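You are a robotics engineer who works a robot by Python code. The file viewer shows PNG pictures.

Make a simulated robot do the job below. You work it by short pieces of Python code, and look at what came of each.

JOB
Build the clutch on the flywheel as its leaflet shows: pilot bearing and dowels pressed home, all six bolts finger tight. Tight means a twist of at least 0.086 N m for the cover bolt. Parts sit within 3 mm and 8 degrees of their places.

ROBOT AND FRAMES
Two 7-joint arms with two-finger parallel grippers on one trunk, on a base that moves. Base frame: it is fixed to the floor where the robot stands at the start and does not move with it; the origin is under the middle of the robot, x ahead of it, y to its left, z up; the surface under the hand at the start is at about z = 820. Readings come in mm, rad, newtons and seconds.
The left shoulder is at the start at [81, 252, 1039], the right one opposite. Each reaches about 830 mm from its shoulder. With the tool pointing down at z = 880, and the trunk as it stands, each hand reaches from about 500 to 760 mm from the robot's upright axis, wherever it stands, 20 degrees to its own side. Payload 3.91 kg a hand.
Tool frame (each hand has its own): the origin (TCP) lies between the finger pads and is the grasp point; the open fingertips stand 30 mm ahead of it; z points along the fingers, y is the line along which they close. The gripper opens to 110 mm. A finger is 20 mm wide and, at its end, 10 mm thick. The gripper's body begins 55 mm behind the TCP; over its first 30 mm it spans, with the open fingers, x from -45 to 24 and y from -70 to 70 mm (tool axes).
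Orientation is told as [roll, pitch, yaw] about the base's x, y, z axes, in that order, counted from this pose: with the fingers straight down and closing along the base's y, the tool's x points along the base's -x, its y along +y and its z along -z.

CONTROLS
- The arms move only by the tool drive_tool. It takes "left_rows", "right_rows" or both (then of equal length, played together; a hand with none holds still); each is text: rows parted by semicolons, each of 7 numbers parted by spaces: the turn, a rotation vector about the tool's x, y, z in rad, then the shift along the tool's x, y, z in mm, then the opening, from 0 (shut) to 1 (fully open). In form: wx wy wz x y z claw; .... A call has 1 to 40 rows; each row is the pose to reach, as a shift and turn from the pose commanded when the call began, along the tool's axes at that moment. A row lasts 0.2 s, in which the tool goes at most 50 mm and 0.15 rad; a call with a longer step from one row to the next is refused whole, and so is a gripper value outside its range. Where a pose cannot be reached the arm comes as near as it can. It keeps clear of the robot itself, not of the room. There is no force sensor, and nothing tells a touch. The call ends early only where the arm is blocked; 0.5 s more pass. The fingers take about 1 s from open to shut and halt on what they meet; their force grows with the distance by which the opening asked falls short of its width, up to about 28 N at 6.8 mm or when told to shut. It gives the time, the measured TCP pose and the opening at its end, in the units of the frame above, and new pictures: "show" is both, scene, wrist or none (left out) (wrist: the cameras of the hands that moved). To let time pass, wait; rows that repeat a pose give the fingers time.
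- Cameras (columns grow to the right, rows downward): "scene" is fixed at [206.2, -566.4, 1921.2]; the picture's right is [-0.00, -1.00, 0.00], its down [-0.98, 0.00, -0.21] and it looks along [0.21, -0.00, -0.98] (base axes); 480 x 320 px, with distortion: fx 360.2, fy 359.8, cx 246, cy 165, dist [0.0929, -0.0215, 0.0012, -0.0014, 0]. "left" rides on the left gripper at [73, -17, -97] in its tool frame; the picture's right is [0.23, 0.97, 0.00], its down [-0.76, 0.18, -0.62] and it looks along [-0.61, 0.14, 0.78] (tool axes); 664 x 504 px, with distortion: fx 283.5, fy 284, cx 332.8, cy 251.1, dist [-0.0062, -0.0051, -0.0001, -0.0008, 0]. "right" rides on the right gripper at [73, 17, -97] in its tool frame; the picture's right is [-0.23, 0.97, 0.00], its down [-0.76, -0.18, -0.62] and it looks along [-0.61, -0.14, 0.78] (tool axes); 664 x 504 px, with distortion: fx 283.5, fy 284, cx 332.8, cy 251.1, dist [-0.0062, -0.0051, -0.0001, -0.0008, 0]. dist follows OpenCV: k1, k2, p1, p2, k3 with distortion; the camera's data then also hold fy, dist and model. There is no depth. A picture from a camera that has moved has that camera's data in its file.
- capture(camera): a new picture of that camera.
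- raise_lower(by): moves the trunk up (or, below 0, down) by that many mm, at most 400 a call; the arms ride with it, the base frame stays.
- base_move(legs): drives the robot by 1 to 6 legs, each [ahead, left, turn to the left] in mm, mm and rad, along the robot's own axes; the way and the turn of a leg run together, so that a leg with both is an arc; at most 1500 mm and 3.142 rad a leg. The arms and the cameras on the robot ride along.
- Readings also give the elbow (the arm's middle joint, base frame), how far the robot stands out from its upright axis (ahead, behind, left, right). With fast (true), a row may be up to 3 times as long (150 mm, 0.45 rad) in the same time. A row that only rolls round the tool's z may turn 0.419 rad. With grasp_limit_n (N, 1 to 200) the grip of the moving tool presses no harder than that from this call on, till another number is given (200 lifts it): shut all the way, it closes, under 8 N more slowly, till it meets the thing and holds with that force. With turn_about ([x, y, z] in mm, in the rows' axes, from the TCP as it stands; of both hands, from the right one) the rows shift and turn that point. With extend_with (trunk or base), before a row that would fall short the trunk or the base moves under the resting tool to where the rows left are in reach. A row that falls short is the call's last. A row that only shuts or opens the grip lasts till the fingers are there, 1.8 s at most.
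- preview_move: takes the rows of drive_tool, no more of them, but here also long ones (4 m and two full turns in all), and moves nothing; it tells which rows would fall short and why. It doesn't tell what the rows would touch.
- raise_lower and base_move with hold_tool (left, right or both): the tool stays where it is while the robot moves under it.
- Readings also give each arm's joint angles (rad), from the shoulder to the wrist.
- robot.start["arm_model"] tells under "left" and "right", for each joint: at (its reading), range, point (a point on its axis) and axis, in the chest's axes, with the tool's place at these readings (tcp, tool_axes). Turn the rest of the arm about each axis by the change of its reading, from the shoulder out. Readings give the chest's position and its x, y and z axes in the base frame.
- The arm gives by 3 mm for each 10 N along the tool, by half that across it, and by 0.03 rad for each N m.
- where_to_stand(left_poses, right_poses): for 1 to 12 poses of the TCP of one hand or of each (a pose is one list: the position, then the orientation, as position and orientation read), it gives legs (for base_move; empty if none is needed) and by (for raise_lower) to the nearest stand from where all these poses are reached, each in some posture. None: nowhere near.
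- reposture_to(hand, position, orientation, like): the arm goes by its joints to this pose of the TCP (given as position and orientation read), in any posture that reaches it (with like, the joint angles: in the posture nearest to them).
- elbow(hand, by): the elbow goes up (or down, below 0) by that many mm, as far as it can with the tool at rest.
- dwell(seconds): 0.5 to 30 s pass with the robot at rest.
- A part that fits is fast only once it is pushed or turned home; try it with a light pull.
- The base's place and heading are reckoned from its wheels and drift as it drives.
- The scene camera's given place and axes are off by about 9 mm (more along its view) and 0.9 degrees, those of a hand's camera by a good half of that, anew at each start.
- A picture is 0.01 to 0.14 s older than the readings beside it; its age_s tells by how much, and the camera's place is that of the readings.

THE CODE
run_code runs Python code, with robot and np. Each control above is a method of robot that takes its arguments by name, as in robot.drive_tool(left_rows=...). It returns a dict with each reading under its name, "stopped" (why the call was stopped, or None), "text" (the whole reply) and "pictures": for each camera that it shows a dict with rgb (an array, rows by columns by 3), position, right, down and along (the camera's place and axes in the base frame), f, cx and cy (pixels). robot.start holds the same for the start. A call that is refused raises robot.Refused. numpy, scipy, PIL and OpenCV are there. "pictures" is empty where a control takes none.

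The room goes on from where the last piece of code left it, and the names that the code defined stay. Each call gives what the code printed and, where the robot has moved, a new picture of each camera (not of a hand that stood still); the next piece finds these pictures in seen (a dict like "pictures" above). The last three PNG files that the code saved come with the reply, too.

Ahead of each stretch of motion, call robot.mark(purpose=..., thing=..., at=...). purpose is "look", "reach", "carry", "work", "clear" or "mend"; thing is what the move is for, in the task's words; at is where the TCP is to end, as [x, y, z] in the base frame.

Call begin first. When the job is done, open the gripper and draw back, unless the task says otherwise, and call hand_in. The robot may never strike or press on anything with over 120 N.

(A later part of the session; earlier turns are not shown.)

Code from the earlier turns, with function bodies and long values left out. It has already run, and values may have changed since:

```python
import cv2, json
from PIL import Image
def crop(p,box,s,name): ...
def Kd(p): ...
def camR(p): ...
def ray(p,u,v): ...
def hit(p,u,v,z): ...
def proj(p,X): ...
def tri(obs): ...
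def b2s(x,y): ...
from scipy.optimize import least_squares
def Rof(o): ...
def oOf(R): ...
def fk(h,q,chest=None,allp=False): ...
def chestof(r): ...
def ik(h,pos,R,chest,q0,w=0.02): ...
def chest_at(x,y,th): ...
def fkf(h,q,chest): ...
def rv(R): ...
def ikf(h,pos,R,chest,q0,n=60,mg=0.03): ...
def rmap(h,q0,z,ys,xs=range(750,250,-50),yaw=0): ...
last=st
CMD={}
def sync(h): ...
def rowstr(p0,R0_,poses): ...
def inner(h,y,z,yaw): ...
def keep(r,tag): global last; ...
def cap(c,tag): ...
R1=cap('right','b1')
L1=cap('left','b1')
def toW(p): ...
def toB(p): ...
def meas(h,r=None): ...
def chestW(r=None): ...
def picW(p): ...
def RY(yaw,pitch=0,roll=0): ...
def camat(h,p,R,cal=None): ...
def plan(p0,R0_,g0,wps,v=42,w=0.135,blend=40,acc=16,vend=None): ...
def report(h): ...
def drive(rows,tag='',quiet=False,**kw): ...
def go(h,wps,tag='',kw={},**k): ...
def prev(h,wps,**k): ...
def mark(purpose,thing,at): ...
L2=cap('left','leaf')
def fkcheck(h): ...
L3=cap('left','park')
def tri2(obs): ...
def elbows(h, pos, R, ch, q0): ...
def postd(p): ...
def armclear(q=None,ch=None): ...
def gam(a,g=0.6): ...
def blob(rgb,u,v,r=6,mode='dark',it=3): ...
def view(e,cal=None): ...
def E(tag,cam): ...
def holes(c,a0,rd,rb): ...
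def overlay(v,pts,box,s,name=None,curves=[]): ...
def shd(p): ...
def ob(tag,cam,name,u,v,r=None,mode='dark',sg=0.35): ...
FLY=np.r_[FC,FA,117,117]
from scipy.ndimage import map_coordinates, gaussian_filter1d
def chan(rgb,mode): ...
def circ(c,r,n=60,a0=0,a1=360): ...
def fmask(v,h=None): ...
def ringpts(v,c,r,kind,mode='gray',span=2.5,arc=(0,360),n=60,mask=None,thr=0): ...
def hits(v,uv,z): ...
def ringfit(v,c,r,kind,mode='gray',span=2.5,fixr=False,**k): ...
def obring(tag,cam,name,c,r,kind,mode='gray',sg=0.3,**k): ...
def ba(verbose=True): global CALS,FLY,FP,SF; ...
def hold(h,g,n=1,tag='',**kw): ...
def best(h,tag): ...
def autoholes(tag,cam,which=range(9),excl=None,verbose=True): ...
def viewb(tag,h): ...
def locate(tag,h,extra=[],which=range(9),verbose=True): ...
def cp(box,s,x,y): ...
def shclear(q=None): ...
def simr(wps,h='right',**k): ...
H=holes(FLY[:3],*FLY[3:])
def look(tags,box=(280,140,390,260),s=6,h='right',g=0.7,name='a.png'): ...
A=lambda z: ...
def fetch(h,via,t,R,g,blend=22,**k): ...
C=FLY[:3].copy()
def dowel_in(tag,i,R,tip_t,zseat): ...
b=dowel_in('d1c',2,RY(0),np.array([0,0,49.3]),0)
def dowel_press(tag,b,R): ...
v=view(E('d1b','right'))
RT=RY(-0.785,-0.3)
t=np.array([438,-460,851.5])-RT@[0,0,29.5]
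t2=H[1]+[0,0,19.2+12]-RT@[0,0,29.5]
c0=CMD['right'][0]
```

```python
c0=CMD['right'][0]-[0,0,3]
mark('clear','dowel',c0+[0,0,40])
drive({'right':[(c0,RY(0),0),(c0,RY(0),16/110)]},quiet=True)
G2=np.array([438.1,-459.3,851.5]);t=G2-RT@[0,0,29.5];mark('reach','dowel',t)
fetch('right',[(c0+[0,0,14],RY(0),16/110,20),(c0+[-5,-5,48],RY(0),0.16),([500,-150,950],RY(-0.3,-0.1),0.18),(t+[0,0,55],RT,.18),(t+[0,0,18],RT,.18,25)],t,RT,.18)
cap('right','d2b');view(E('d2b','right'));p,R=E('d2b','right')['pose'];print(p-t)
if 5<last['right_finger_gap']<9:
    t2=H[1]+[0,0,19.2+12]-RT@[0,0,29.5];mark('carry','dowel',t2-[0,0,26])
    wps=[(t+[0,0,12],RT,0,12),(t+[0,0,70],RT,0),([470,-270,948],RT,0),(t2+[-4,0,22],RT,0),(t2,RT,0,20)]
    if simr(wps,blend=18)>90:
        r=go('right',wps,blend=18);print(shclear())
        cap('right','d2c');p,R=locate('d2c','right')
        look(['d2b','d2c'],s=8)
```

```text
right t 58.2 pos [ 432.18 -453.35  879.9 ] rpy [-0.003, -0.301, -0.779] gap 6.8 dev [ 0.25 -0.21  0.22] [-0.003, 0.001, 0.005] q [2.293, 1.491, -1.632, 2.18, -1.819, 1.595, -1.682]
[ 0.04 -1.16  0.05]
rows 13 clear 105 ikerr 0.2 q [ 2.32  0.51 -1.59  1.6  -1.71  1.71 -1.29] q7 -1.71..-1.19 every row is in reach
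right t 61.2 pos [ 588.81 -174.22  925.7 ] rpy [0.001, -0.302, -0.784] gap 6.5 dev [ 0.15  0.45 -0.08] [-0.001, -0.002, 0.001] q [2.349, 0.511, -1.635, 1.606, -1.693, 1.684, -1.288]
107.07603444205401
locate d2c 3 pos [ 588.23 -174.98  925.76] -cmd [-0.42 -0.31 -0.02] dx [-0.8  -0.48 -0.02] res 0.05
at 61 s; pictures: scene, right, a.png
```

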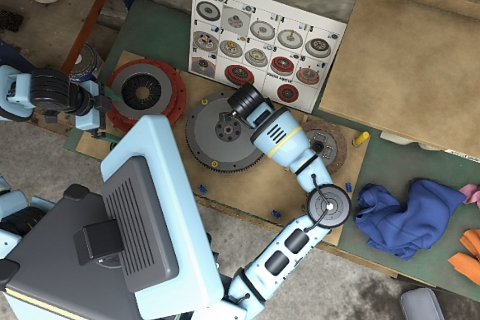

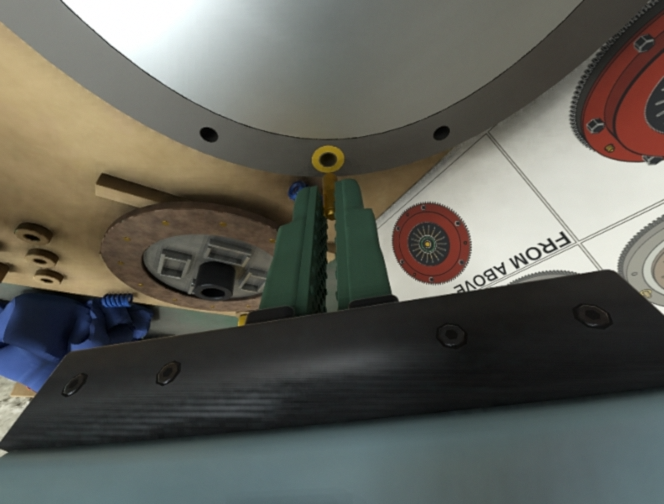

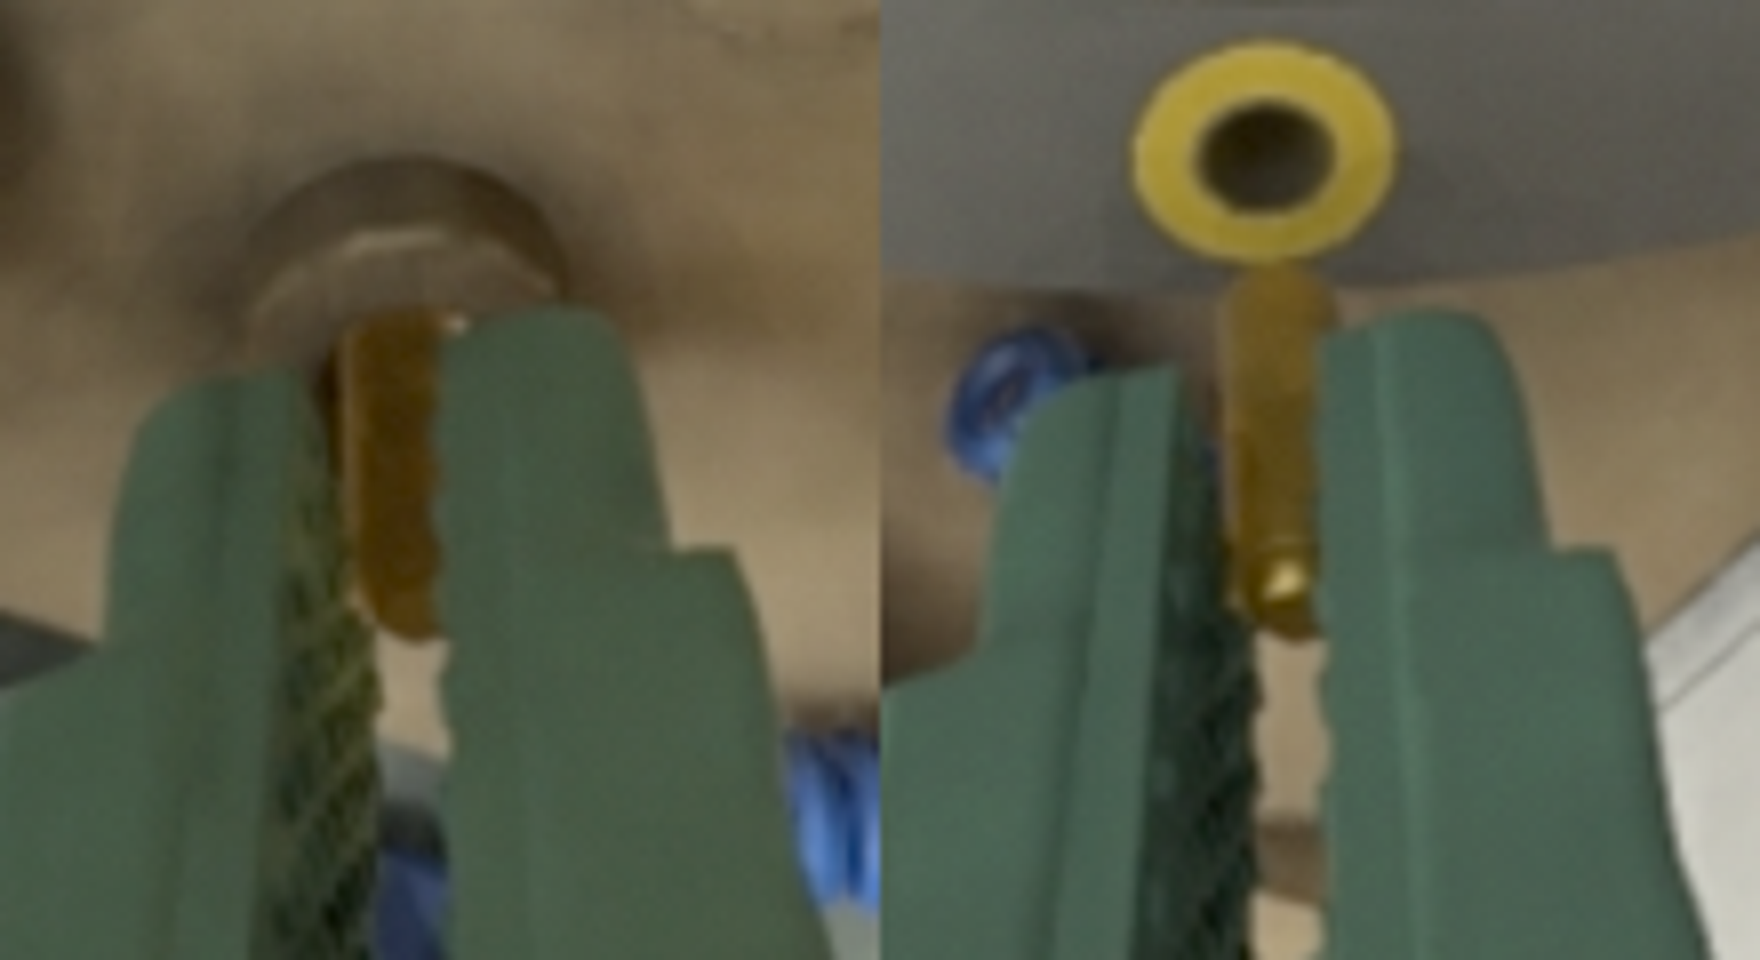

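```python
v=view(E('d2b','right'));p,R=E('d2b','right')['pose']
c,_,n,res=ringfit(v,[438.1,-459.3,840.1],10.45,'down',arc=(95,185),span=1.5,fixr=True,n=20);print(c,n,res)
tip_t=R.T@(np.array([c[0],c[1],832.3])-p);print(tip_t,R.T@(np.array([438.1,-459.3,832.3])-p));tip_t[1]=0
v=viewb('d2c','right');pp,RR=best('right','d2c');v['rgb']=gam(v['rgb']);tp=pp+RR@tip_t
im1=overlay(v,[],(305,140,355,230),10,None,[circ(tp,2.6,16),circ(tp+[0,0,1.5],4,16),circ(tp+[0,0,28],2.6,16),circ(tp+[0,0,26.5],4,16)])
b=dowel_in('d2c',1,RT,tip_t,0)
v=viewb('d2c1','right');v['rgb']=gam(v['rgb']);im2=overlay(v,[],(305,140,355,230),10)
Image.fromarray(np.hstack([im1,im2])).save('a.png')
```

```text
[ 438.57 -460.    840.1 ] 20 0.08217570320730339
[ 5.73  0.74 47.88] [ 6.52  0.91 47.64]
hole [-0.07  0.12  0.  ] 60 0.022350935801825678
tip [ 594.45 -181.21  878.35] correct [0.3  0.51 0.  ]
right t 62.5 pos [ 588.56 -174.42  909.7 ] rpy [-0.002, -0.305, -0.784] gap 6.5 dev [-0.39 -0.26  0.87] [-0.005, -0.002, 0.0] q [2.328, 0.511, -1.662, 1.616, -1.71, 1.651, -1.272]
locate d2c1 2 pos [ 587.87 -174.14  909.79] -cmd [-1.09  0.01  0.96] dx [-0.21  0.52  0.07] res 0.03
depth 4.024689776184914
at 63 s; pictures: scene, right, a.png
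```

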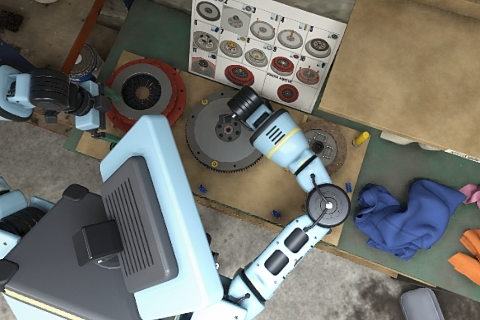

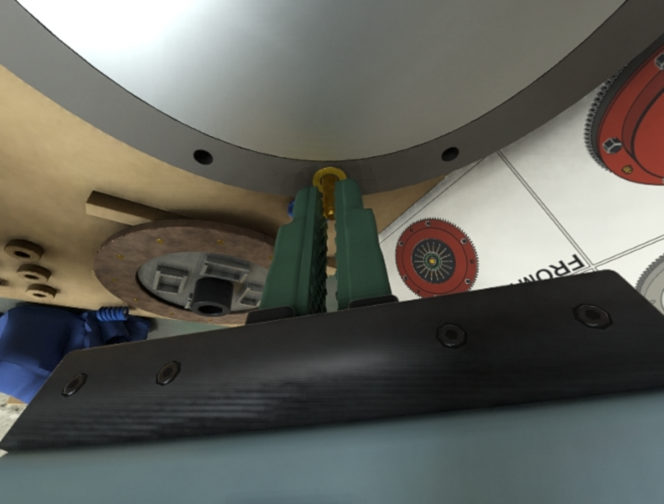

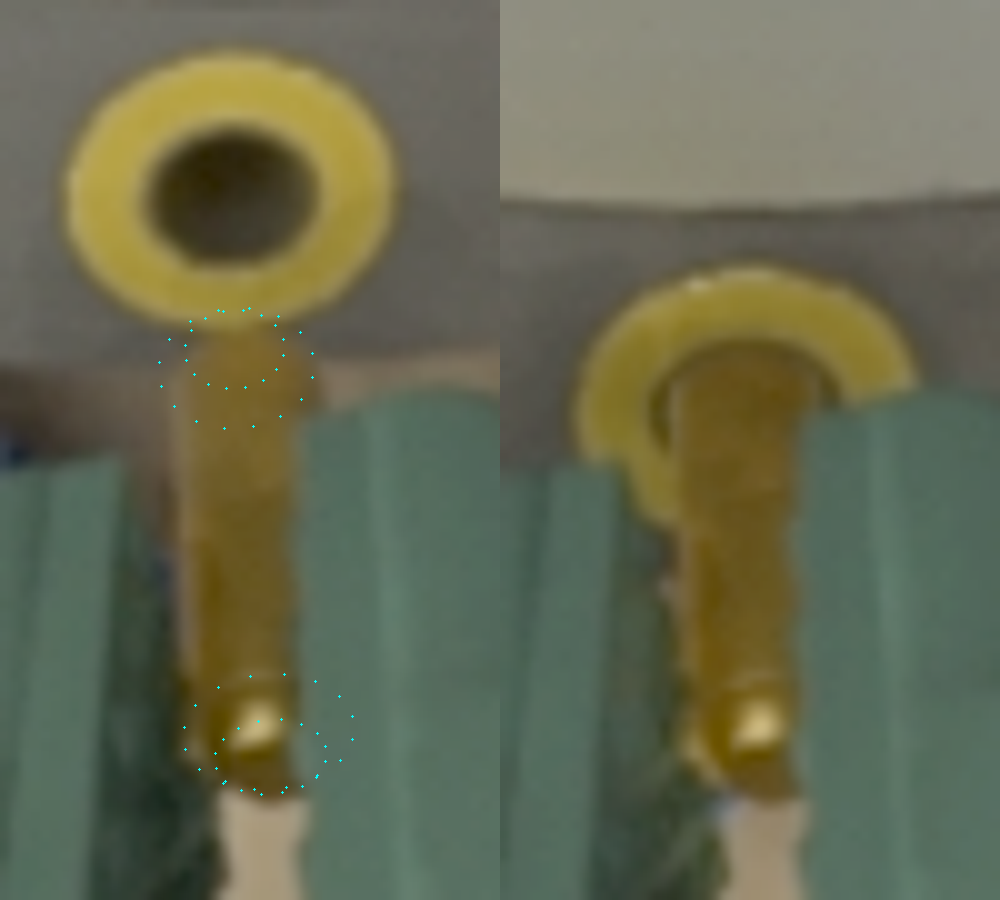

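```python
dowel_press('d2c',b,RT);look(['d2c1','d2c2','d2c3'],s=5)
p3,R3=best('right','d2c3');print('tip',p3+R3@tip_t)
vL3=viewb('park','left');vS=view(E('blk','scene'))
print('tool top',tri([(vL3,(788-700)/3.5-.5,592/3.5-.5),(vS,280+517/6-.5,803/6-.5)]))
print('holder',tri([(viewb('b1','right'),230+477/5-.5,60+1095/5-.5),(viewb('b1','left'),140/3-.5,603/3-.5)]))
a=np.hstack([cv2.resize(gam(vL3['rgb'][110:190,0:70]),None,fx=8,fy=8,interpolation=cv2.INTER_CUBIC),cv2.resize(gam(R1['rgb'][250:330,290:360]),None,fx=8,fy=8,interpolation=cv2.INTER_CUBIC),cv2.resize(gam(L1['rgb'][170:250,0:70]),None,fx=8,fy=8,interpolation=cv2.INTER_CUBIC)])
Image.fromarray(a).save('b.png')
a=np.hstack([cv2.resize(gam(L2['rgb'][245:285,185:225][::-1,::-1]),None,fx=14,fy=14,interpolation=cv2.INTER_CUBIC),cv2.resize(gam(L3['rgb'][245:285,215:255][::-1,::-1]),None,fx=14,fy=14,interpolation=cv2.INTER_CUBIC)])
Image.fromarray(a).save('c.png')
```

```text
right t 63.7 pos [ 589.91 -173.17  898.9 ] rpy [0.003, -0.311, -0.785] gap 6.5 dev [0.96 0.99 7.57] [-0.006, -0.01, 0.001] q [2.311, 0.51, -1.669, 1.62, -1.733, 1.637, -1.262]
locate d2c2 2 pos [ 587.92 -173.78  899.1 ] -cmd [-1.03  0.37  7.77] dx [-1.15 -0.06  0.01] res 0.05
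right t 64.5 pos [ 590.2  -173.38  899.  ] rpy [-0.002, -0.302, -0.782] gap 6.5 dev [ 1.25  0.78 -3.1 ] [-0.003, -0.0, 0.002] q [2.311, 0.513, -1.665, 1.618, -1.723, 1.639, -1.269]
locate d2c3 2 pos [ 588.27 -173.92  899.25] -cmd [-0.69  0.23 -2.85] dx [-0.92 -0.68  0.02] res 0.05
rose 0.14904425251927478
tip [ 594.38 -180.18  851.83]
tool top (array([ 645.86, -465.5 ,  919.6 ]), [np.float64(1.1766242359551302), np.float64(1.1766242359552068)])
holder (array([ 642.59, -463.52,  840.94]), [np.float64(2.1321158827467497), np.float64(2.1321158827467355)])
at 65 s; pictures: scene, right, a.png, b.png, c.png
```

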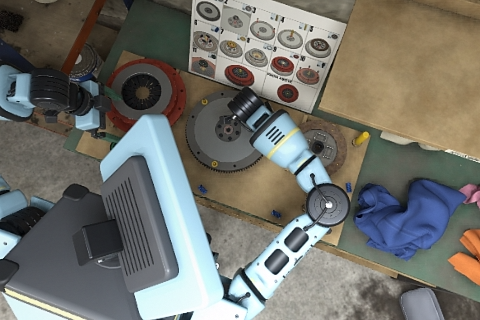

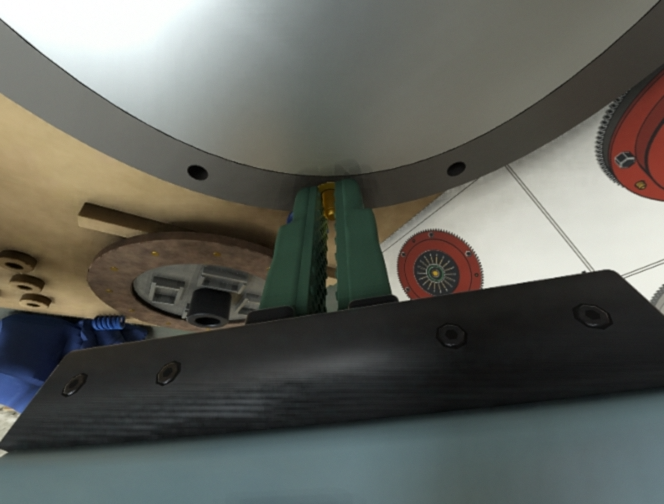

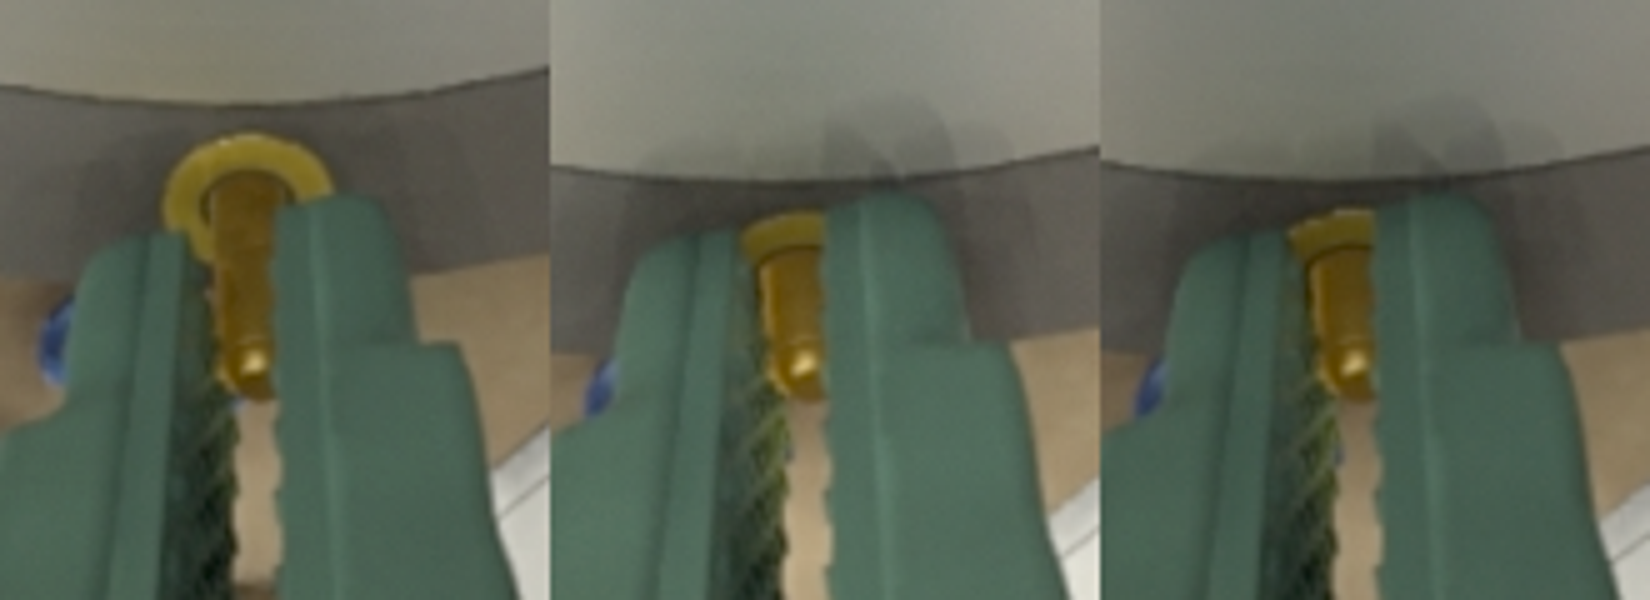

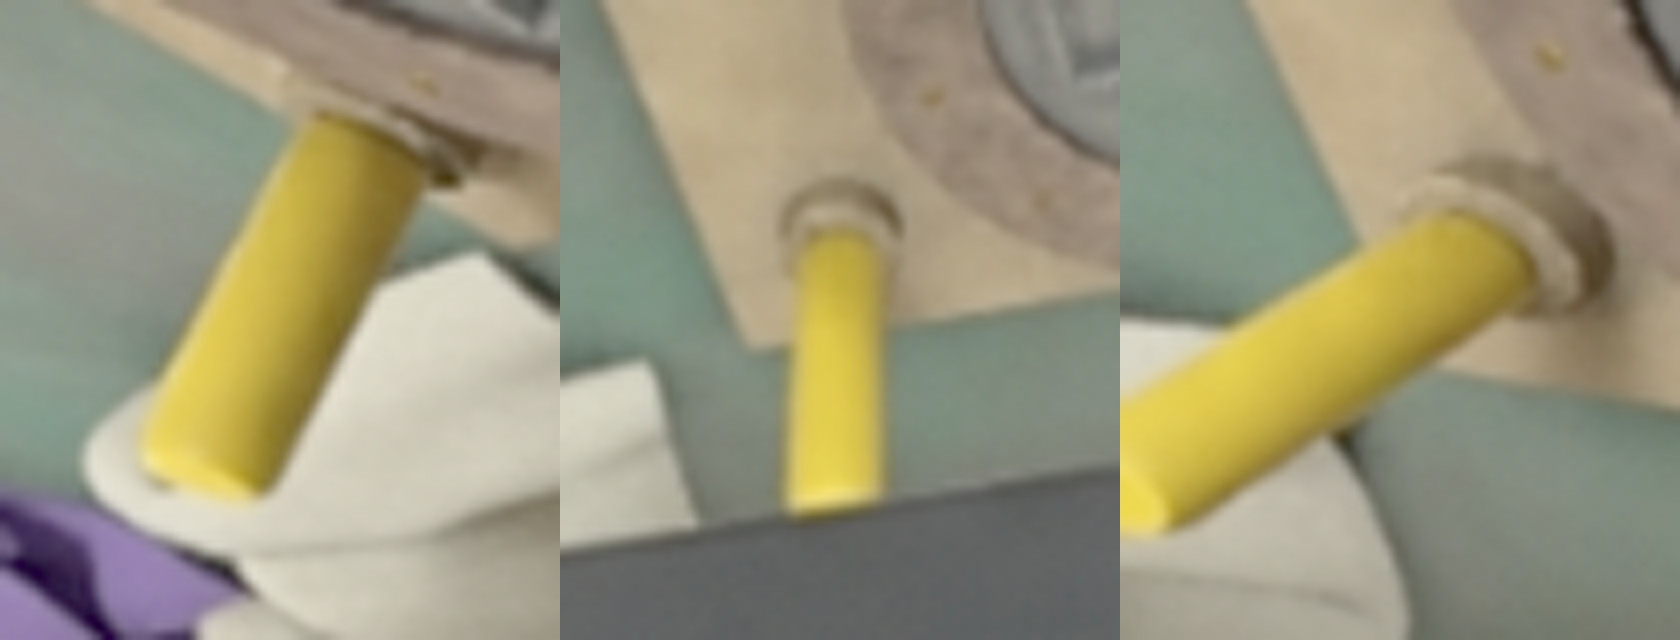

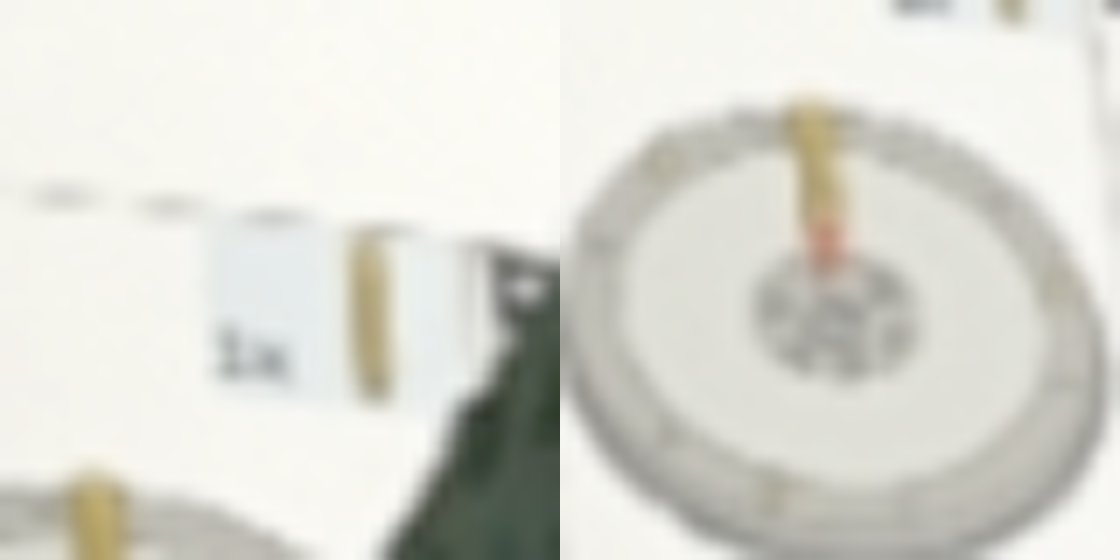

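```python
RA=RY(-0.3,-0.85);TP=np.array([644.5,-465,900.]);tg=TP-RA@[0,0,15];hd=np.array([np.cos(-0.3),np.sin(-0.3),0])
c0=CMD['right'][0]-[0,0,3]
pre=tg-hd*50+[0,0,12]
wps=[(c0+[0,0,14],RT,16/110,20),(c0+[-12,0,42],RT,0.2),([560,-290,935],RY(-0.55,-0.7),0.3),(pre,RA,0.4,30)]
simr(wps,blend=25);simr(wps+[(tg,RA,.4),(tg+[0,0,18],RA,.4),(tg-hd*50+[0,0,60],RA,.4),([535,-90,965],RA,.4),([535,-90,930],RA,.4)],blend=25)
```

```text
rows 12 clear 109 ikerr 0.0 q [ 2.42  1.32 -1.85  2.   -2.29  1.1  -1.96] q7 -1.96..-1.27 every row is in reach
rows 24 clear 109 ikerr 0.2 q [ 2.39  0.38 -1.76  2.07 -2.2   1.72 -1.17] q7 -2.04..-1.17 every row is in reach
at 65 s; pictures: scene
```

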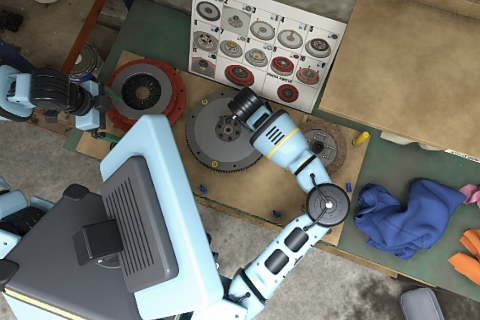

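```python
mark('clear','dowel',c0+[0,0,40])
drive({'right':[(c0,RT,0),(c0,RT,16/110)]},quiet=True)
mark('reach','alignment tool',pre)
r=go('right',wps,blend=25);print(shclear())
cap('right','t1');v=view(E('t1','right'));v['rgb']=gam(v['rgb'],.8)
overlay(v,[[644.5,-465,920]],(230,50,430,300),5,'a.png',[circ([644.5,-465,843],13.5,30),circ([644.5,-465,918],9,20),circ([644.5,-465,832.3],13.5,30)]);
```

```text
right t 68.3 pos [ 587.18 -446.56  922.  ] rpy [-0.008, -0.85, -0.295] gap 44.1 dev [1.21 0.34 0.1 ] [-0.005, 0.002, -0.001] q [2.414, 1.314, -1.847, 1.995, -2.293, 1.096, -1.963]
143.90150002382677
at 68 s; pictures: scene, right, a.png
```

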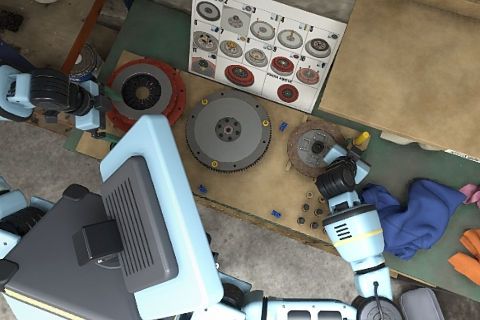

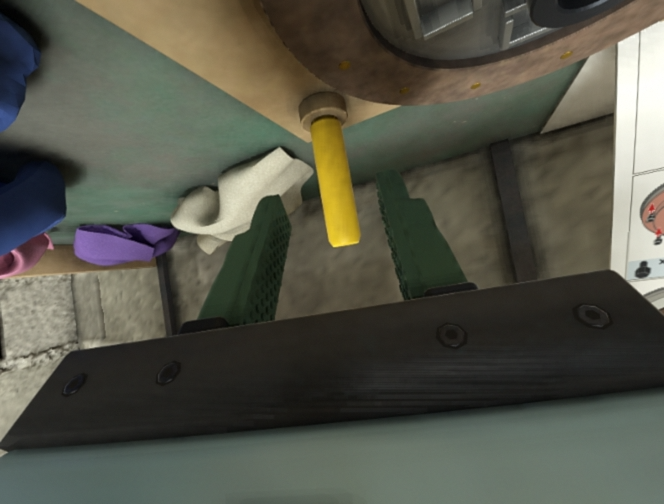

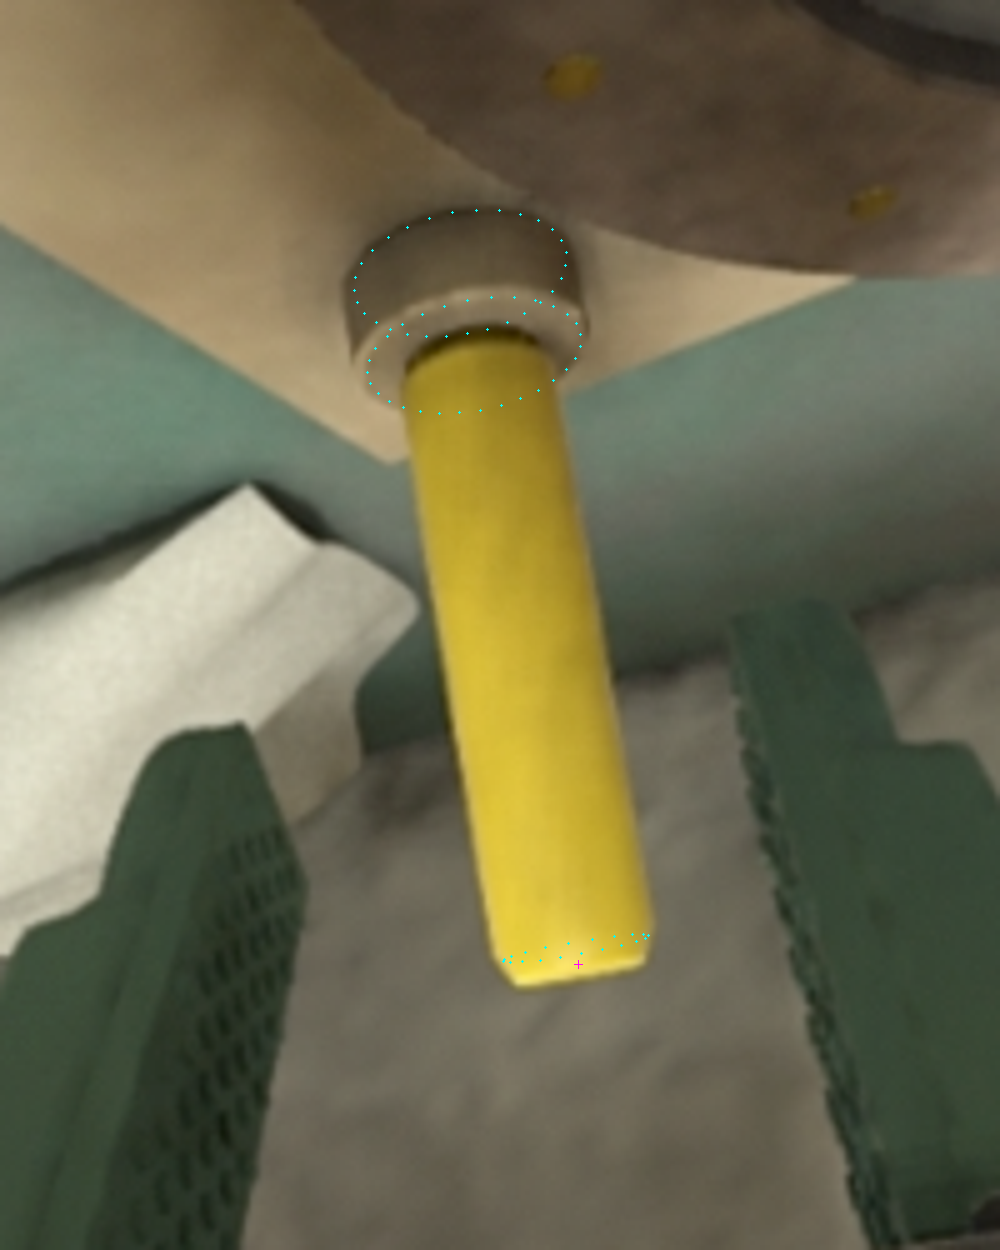

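```python
def rodpts(v,b,a,r,ss,mode='yellow',span=3.5,mask=None):
    f=chan(v['rgb'],mode);out=[]
    for s_ in ss:
        c=b+a*s_;n=np.cross(a,c-v['position']);n/=np.linalg.norm(n)
        for sg in(1,-1):
            rs=r+np.linspace(-span,span,41);uv=proj(v,c+sg*rs[:,None]*n)
            if uv.min()<1 or uv[:,0].max()>f.shape[1]-2 or uv[:,1].max()>f.shape[0]-2: continue
            if mask is not None and mask[uv[10:31,1].round().astype(int),uv[10:31,0].round().astype(int)].any(): continue
            px=np.linalg.norm(uv[-1]-uv[0])/40;d=-gaussian_filter1d(map_coordinates(f,[uv[:,1],uv[:,0]],order=1),max(.6/px,.8),order=1,mode='nearest');i=int(np.argmax(d))
            if i in(0,40):continue
            o=0.5*(d[i-1]-d[i+1])/(d[i-1]-2*d[i]+d[i+1]-1e-9);out.append(ray(v,*[np.interp(i+o,np.arange(41),uv[:,k]) for k in(0,1)]))
    return np.array(out)
def rodfit(vs,b,r,ss,fixr=False,tiltsg=0.02):
    x=np.r_[b[:2],0,0,r];z=b[2]
    ax=lambda x:np.array([x[2],x[3],1])/np.linalg.norm([x[2],x[3],1])
    for it in range(3):
        P=[rodpts(v,np.r_[x[:2],z],ax(x),x[4],s_,mask=fmask(v)) for v,s_ in zip(vs,ss)]
        def f(x):
            o=[x[2:4]/tiltsg*0.15,[(x[4]-r)*(50 if fixr else 0.05)],(x[:2]-b[:2])*0.02]
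            for v,d in zip(vs,P):
                if len(d)==0: continue
                n=np.cross(d,ax(x));n/=np.linalg.norm(n,axis=1)[:,None];o.append(np.abs(n@(np.r_[x[:2],z]-v['position']))-x[4])
            return np.concatenate(o)
        s=least_squares(f,x,loss='cauchy',f_scale=0.3,x_scale=[1,1,.01,.01,1]);x=s.x
    print('rod',x[:2],'tilt',np.round(x[2:4],4).tolist(),'r %.2f'%x[4],[len(p) for p in P],'res %.2f'%np.median(np.abs(s.fun)));return x
x=rodfit([view(E('t1','right')),vL3,viewb('b1','left'),viewb('b1','right')],np.array([646,-465.5,845]),9.8,[np.arange(8,68,4.)]*4,tiltsg=0.002)
TP=np.array([x[0],x[1],900.]);tg=TP-RA@[0,0,15]-[0.6,0.2,0]
mark('reach','alignment tool',tg)
fetch('right',[],tg,RA,0.33)
cap('right','t2');view(E('t2','right'));print(E('t2','right')['pose'][0]-tg)
look(['t2'],(230,50,430,300),4)
```

```text
rod [ 644.18 -464.88] tilt [-0.002, 0.0014] r 9.44 [29, 27, 21, 30] res 0.17
right t 70.2 pos [ 632.85 -461.12  911.1 ] rpy [-0.008, -0.85, -0.293] gap 18.7 dev [0.03 0.64 1.2 ] [-0.005, 0.002, 0.001] q [2.361, 1.213, -1.838, 1.794, -2.269, 0.998, -2.016]
[-0.26  0.81  0.62]
at 70 s; pictures: scene, right, a.png
```

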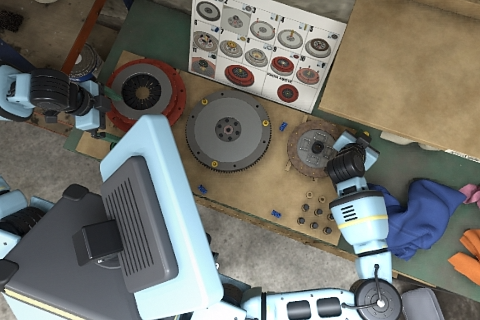

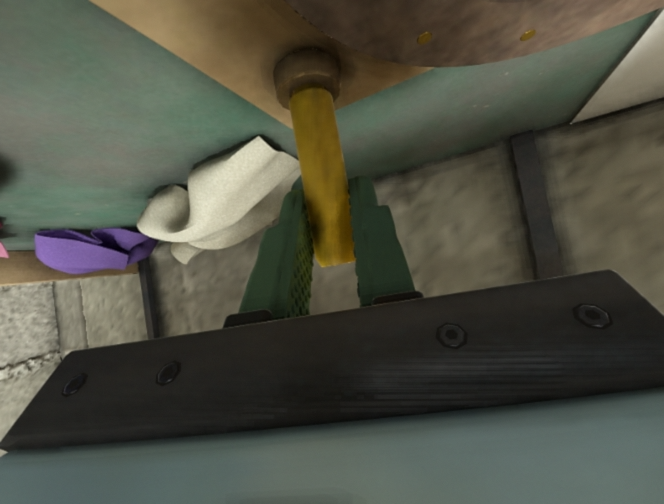

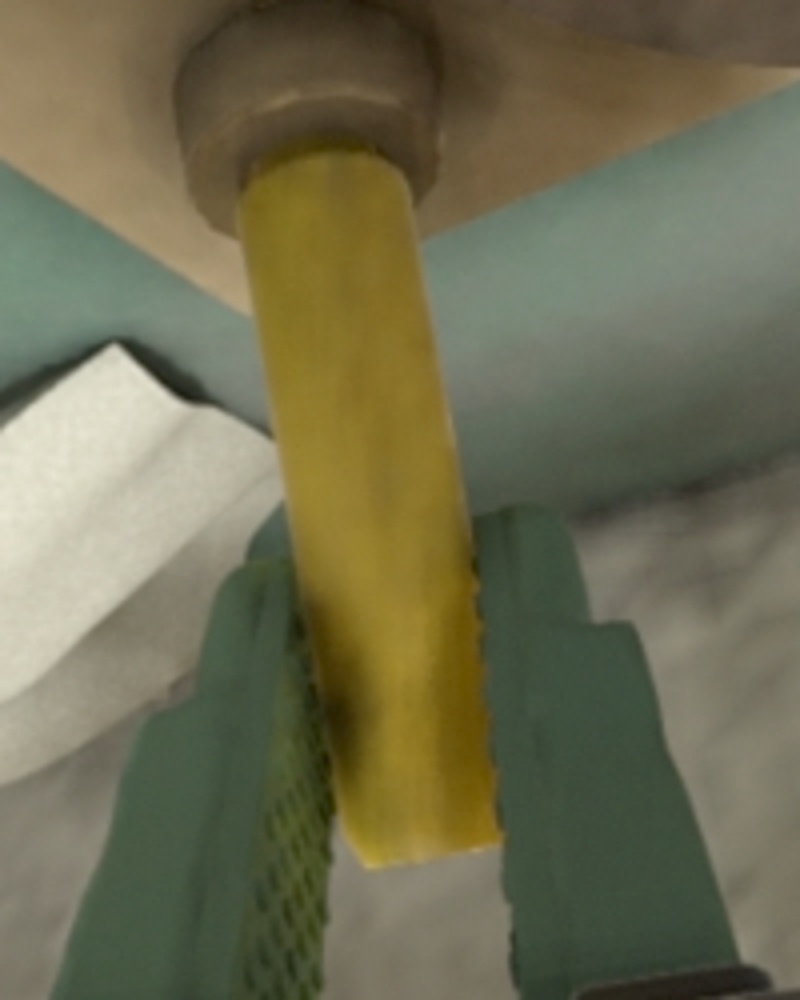

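```python
off=tg+[0,0.8,0.8]-np.r_[TP[:2],832.3]     # TCP relative to the nose
t2=np.r_[C[:2],875.5]+off;print(t2)
wps=[(tg+[0,0,20],RA,0,14),(tg+[-25,8,50],RA,0),([545,-380,975],RA,0),([515,-230,975],RA,0),(t2+[0,0,16],RA,0),(t2,RA,0,16)]
mark('carry','alignment tool',t2-[0,0,22])
if simr(wps,blend=14)>95:
    r=go('right',wps,blend=14,v=38)
    cap('right','t3');cap('left','t3');p,R=locate('t3','right')
    look(['t3'],(230,20,430,300),4);look(['t3'],(230,220,350,320),8,h='left',name='b.png')
```

```text
[524.43 -76.98 953.9 ]
rows 15 clear 104 ikerr 0.2 q [ 2.43  0.34 -1.71  2.06 -2.14  1.76 -1.17] q7 -2.06..-1.17 every row is in reach
right t 73.8 pos [522.81 -76.52 952.5 ] rpy [-0.005, -0.849, -0.294] gap 18.6 dev [-1.63  0.46 -1.4 ] [-0.003, 0.002, 0.002] q [2.452, 0.337, -1.728, 2.063, -2.124, 1.751, -1.162]
locate t3 3 pos [523.56 -76.11 953.32] -cmd [-0.87  0.87 -0.58] dx [0.3  0.06 0.53] res 0.07
at 74 s; pictures: scene, right, a.png, b.png
```

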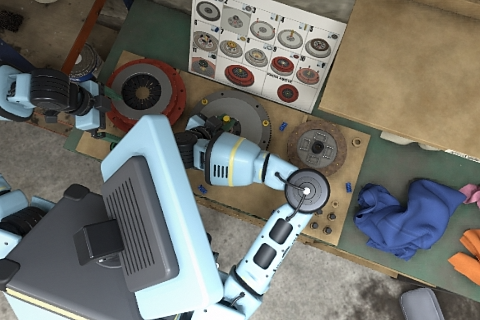

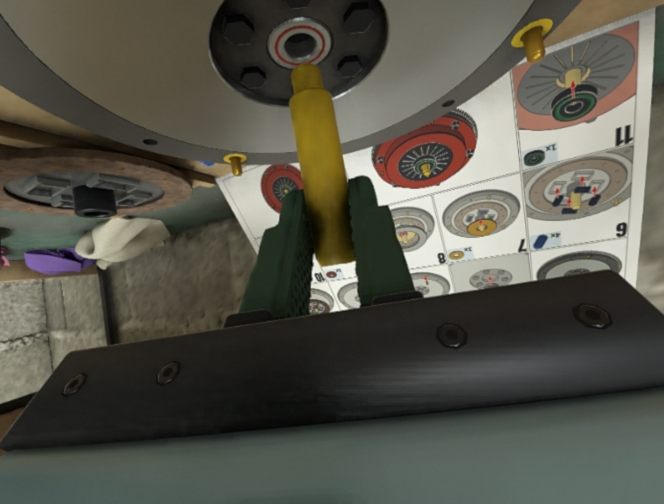

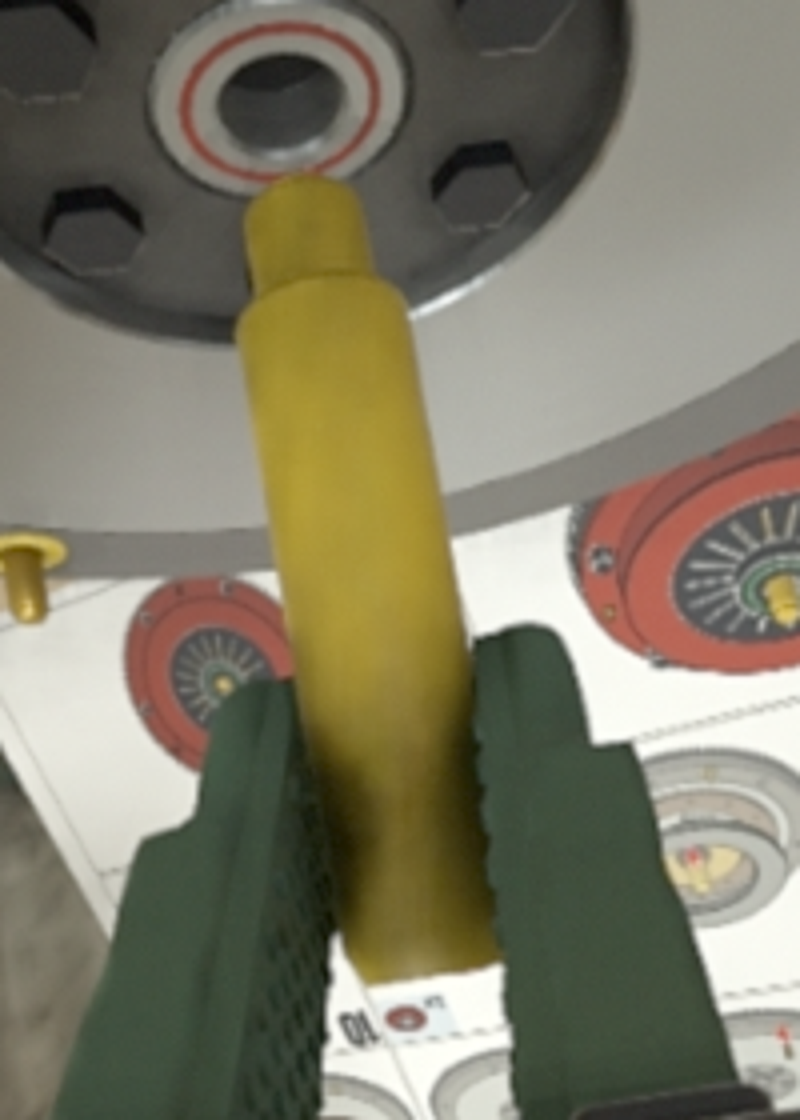

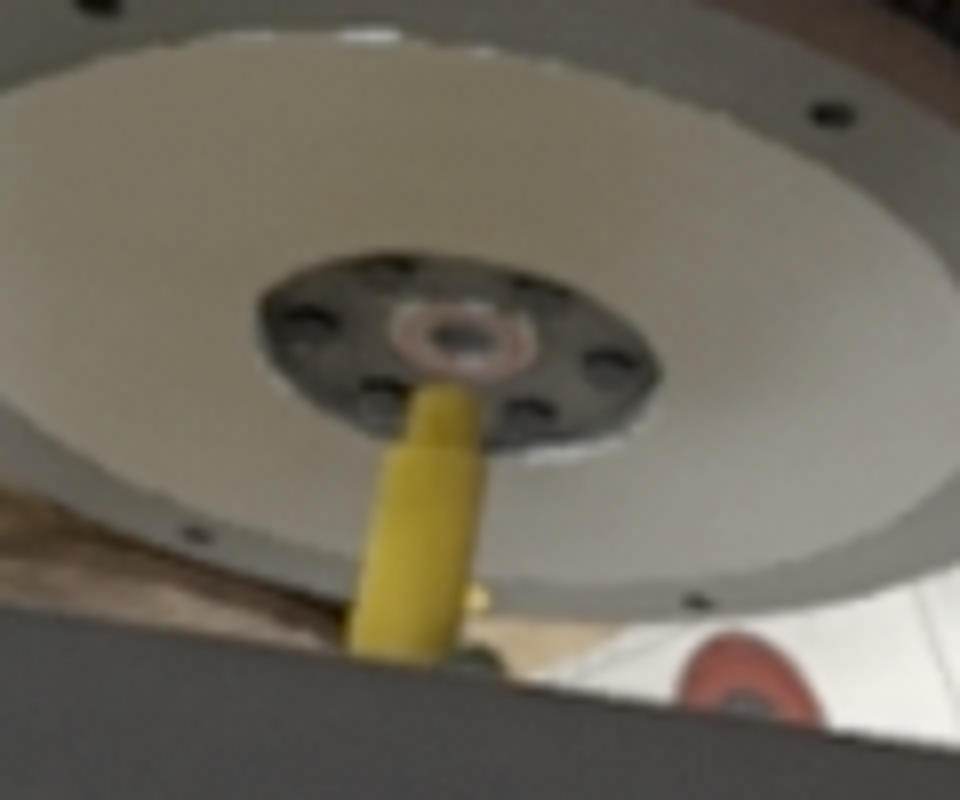

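```python
vr=viewb('t3','right')
vl=viewb('park2','left');vl['rgb']=E('t3','left')['p']['rgb']
print(ringfit(vr,[*C[:2],861.4],11.15,'ridge','red'));print(ringfit(vl,[*C[:2],861.4],11.15,'ridge','red',span=4,fixr=True));print(ringfit(vl,C,40,'up',span=4,fixr=True))
print(proj(vl,holes(FLY[:3],*FLY[3:]))[[4,5,7,8]],[blob(vl['rgb'],*u,4) for u in proj(vl,holes(FLY[:3],*FLY[3:]))[[4,5,7,8]]])
x=rodfit([vr,vl],np.array([*C[:2],875.5]),9.9,[np.arange(18,58,2.),np.arange(19,50,2.)],tiltsg=0.01)
x2=rodfit([vr,vl],np.array([*C[:2],875.5]),7,[np.arange(4,11,1.),np.arange(4,11,1.)],tiltsg=0.002)
vr['rgb']=gam(vr['rgb']);overlay(vr,[],(270,20,350,120),10,'a.png',[circ([*x[:2],875.5],5.5,20),circ([*x[:2],877.5],7,20),circ([*x[:2],889.5],10,20),circ([*C[:2],861.4],7.5,20)]);
```

```text
(array([536.09, -80.87, 861.4 ]), np.float64(11.089536224184823), 59, 0.030914203339250435)
(array([535.48, -80.39, 861.4 ]), 11.15, 51, 0.5910014954137228)
(array([534.66, -79.47, 866.4 ]), 40, 60, 0.417304198188873)
[[254.54 287.06]
 [317.02 295.39]
 [333.75 234.42]
 [241.77 220.3 ]] [array([253.32, 290.08]), array([316.74, 294.83]), array([333.5 , 233.96]), array([241.58, 219.79])]
rod [534.03 -79.45] tilt [-0.0082, 0.0068] r 9.47 [35, 32] res 0.16
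rod [533.6  -79.34] tilt [0.0, 0.0] r 6.73 [14, 14] res 0.08
at 74 s; pictures: a.png
```

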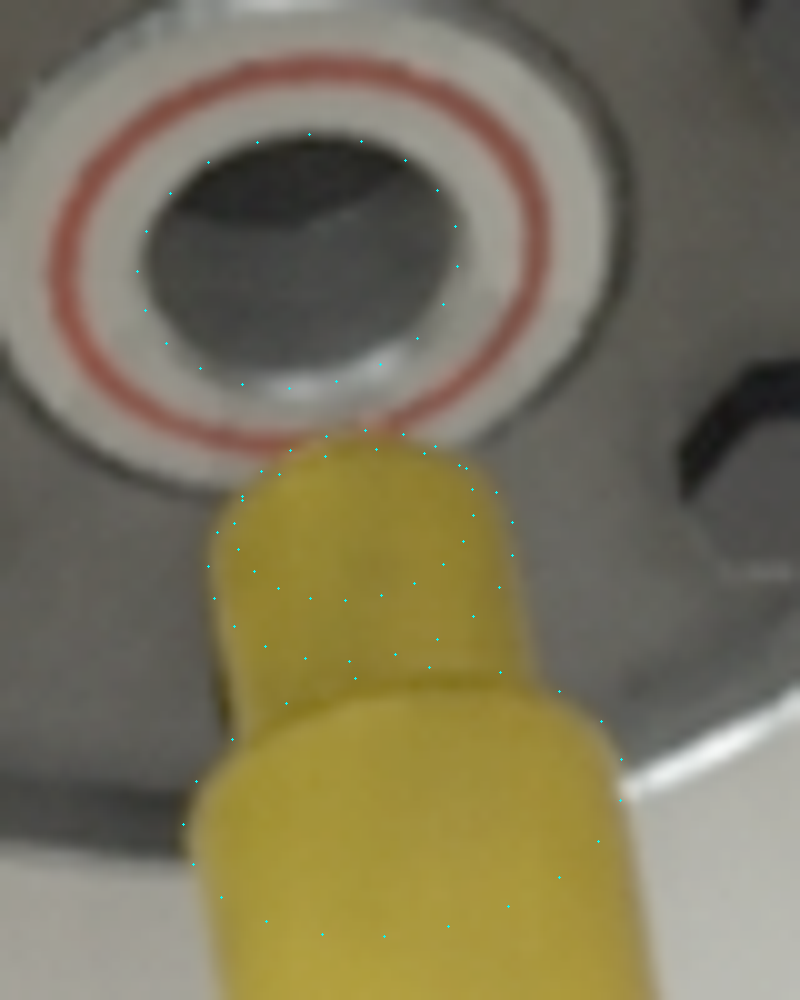

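```python
b=CMD['right'][0]+[1.6,-1.2,0];mark('work','alignment tool',b-[0,0,22])
go('right',[(b-[0,0,9],RA,0,8),(b-[0,0,18.5],RA,0,4)],acc=5,blend=1)
cap('right','t4');cap('left','t4');p,R=locate('t4','right')
look(['t3','t4'],(260,20,360,130),8)
```

```text
right t 75.1 pos [525.19 -76.91 939.4 ] rpy [-0.012, -0.862, -0.291] gap 18.6 dev [-0.84  1.27  4.  ] [-0.011, -0.009, -0.0] q [2.429, 0.335, -1.756, 2.068, -2.164, 1.745, -1.147]
locate t4 4 pos [525.03 -77.81 939.51] -cmd [-1.    0.37  4.11] dx [ 0.36 -0.09  0.08] res 0.09
at 75 s; pictures: scene, right, a.png
```

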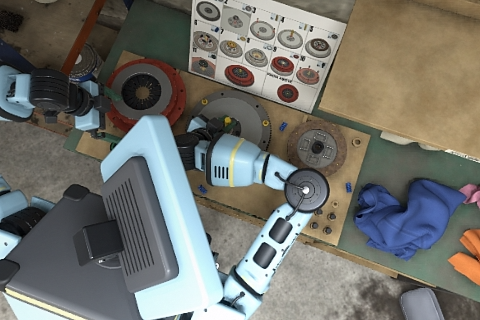

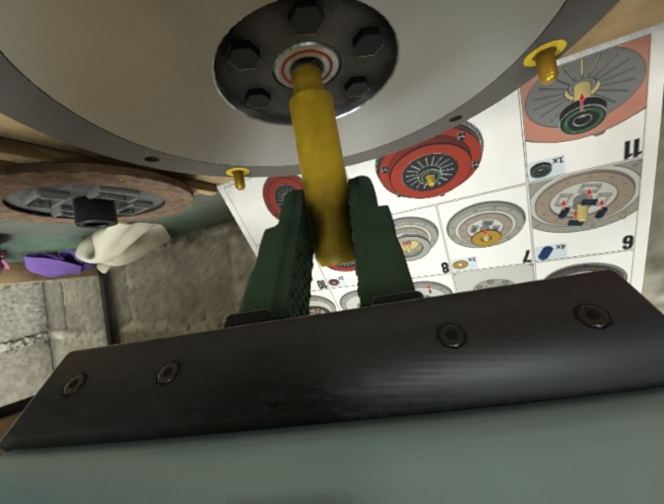

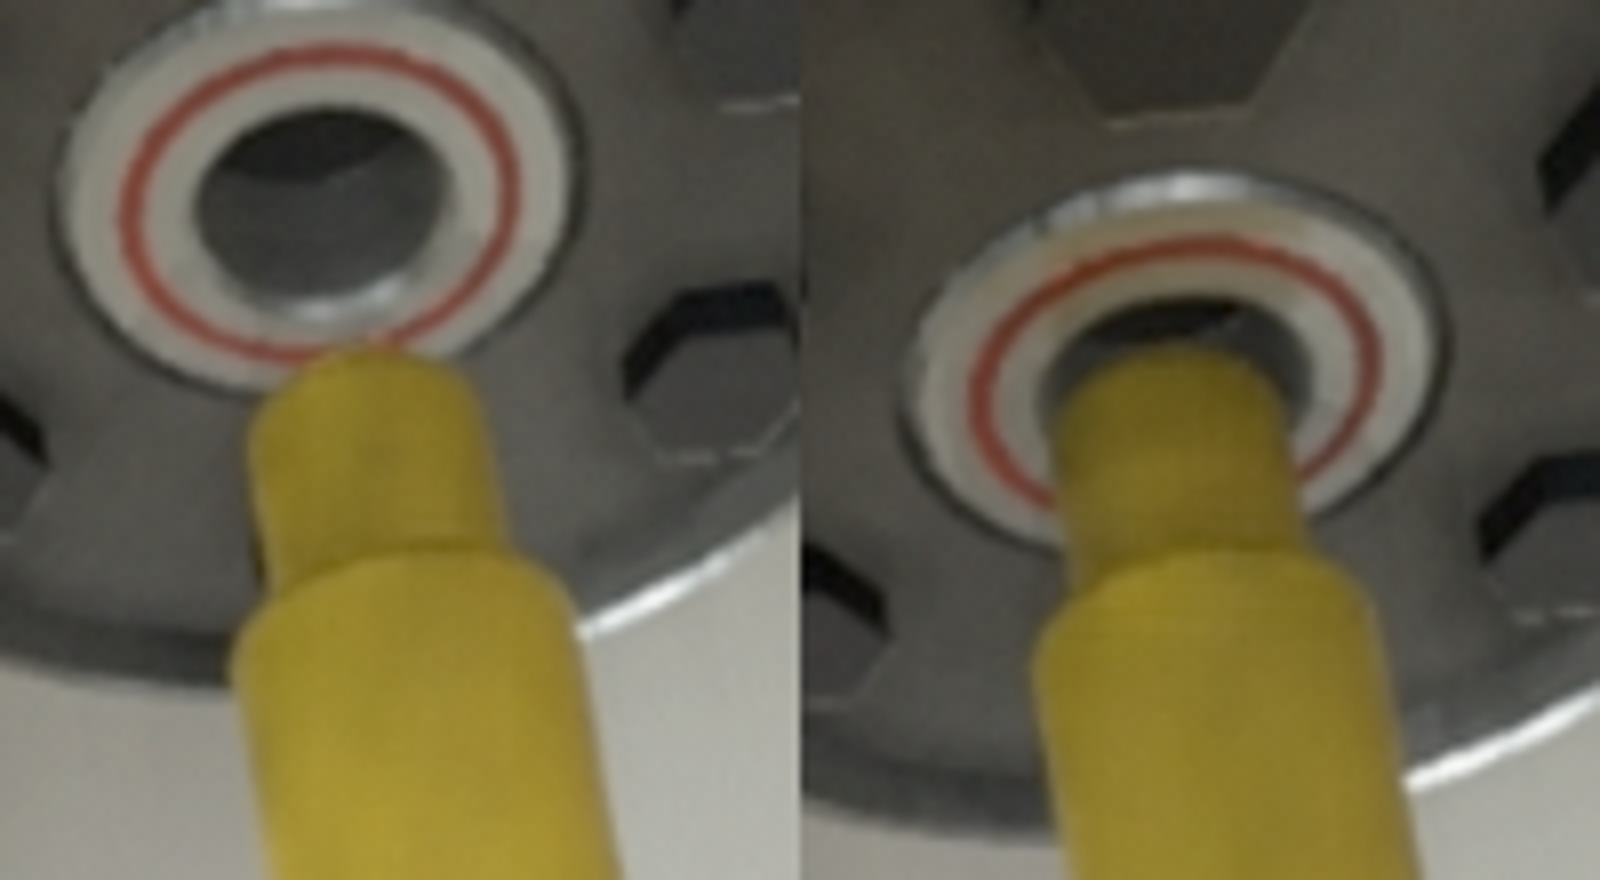

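```python
vr=viewb('t4','right');vl['rgb']=E('t4','left')['p']['rgb']
print(ringfit(vr,[*C[:2],861.4],11.15,'ridge','red',arc=(60,270)))
x=rodfit([vr,vl],np.array([*C[:2],861.4]),9.9,[np.arange(18,58,2.),np.arange(19,50,2.)],tiltsg=0.01)
x2=rodfit([vr,vl],np.array([*C[:2],861.4]),7,[np.arange(4,11,1.),np.arange(4,11,1.)],tiltsg=0.002)
vr['rgb']=gam(vr['rgb']);im1=overlay(vr,[],(270,30,350,110),10,None,[circ([*x2[:2],861.4],5.5,20),circ([*x2[:2],863.4],7,20),circ([*C[:2],861.4],7.5,20)])
vl2=dict(vl);vl2['rgb']=gam(vl['rgb']);im2=overlay(vl2,[[*C[:2],861.4]],(267,245,307,285),20,None,[circ([*C[:2],861.4],11.15,20),circ([*C[:2],861.4],15.5,20)])
Image.fromarray(np.hstack([im1,im2])).save('a.png')
```

```text
(array([536.01, -80.67, 861.4 ]), np.float64(11.06961411181629), 60, 0.03119249937463664)
rod [536.15 -81.69] tilt [-0.0008, 0.0075] r 9.39 [36, 31] res 0.19
rod [536.56 -81.91] tilt [0.0, 0.0001] r 6.75 [14, 14] res 0.12
at 75 s; pictures: a.png
```

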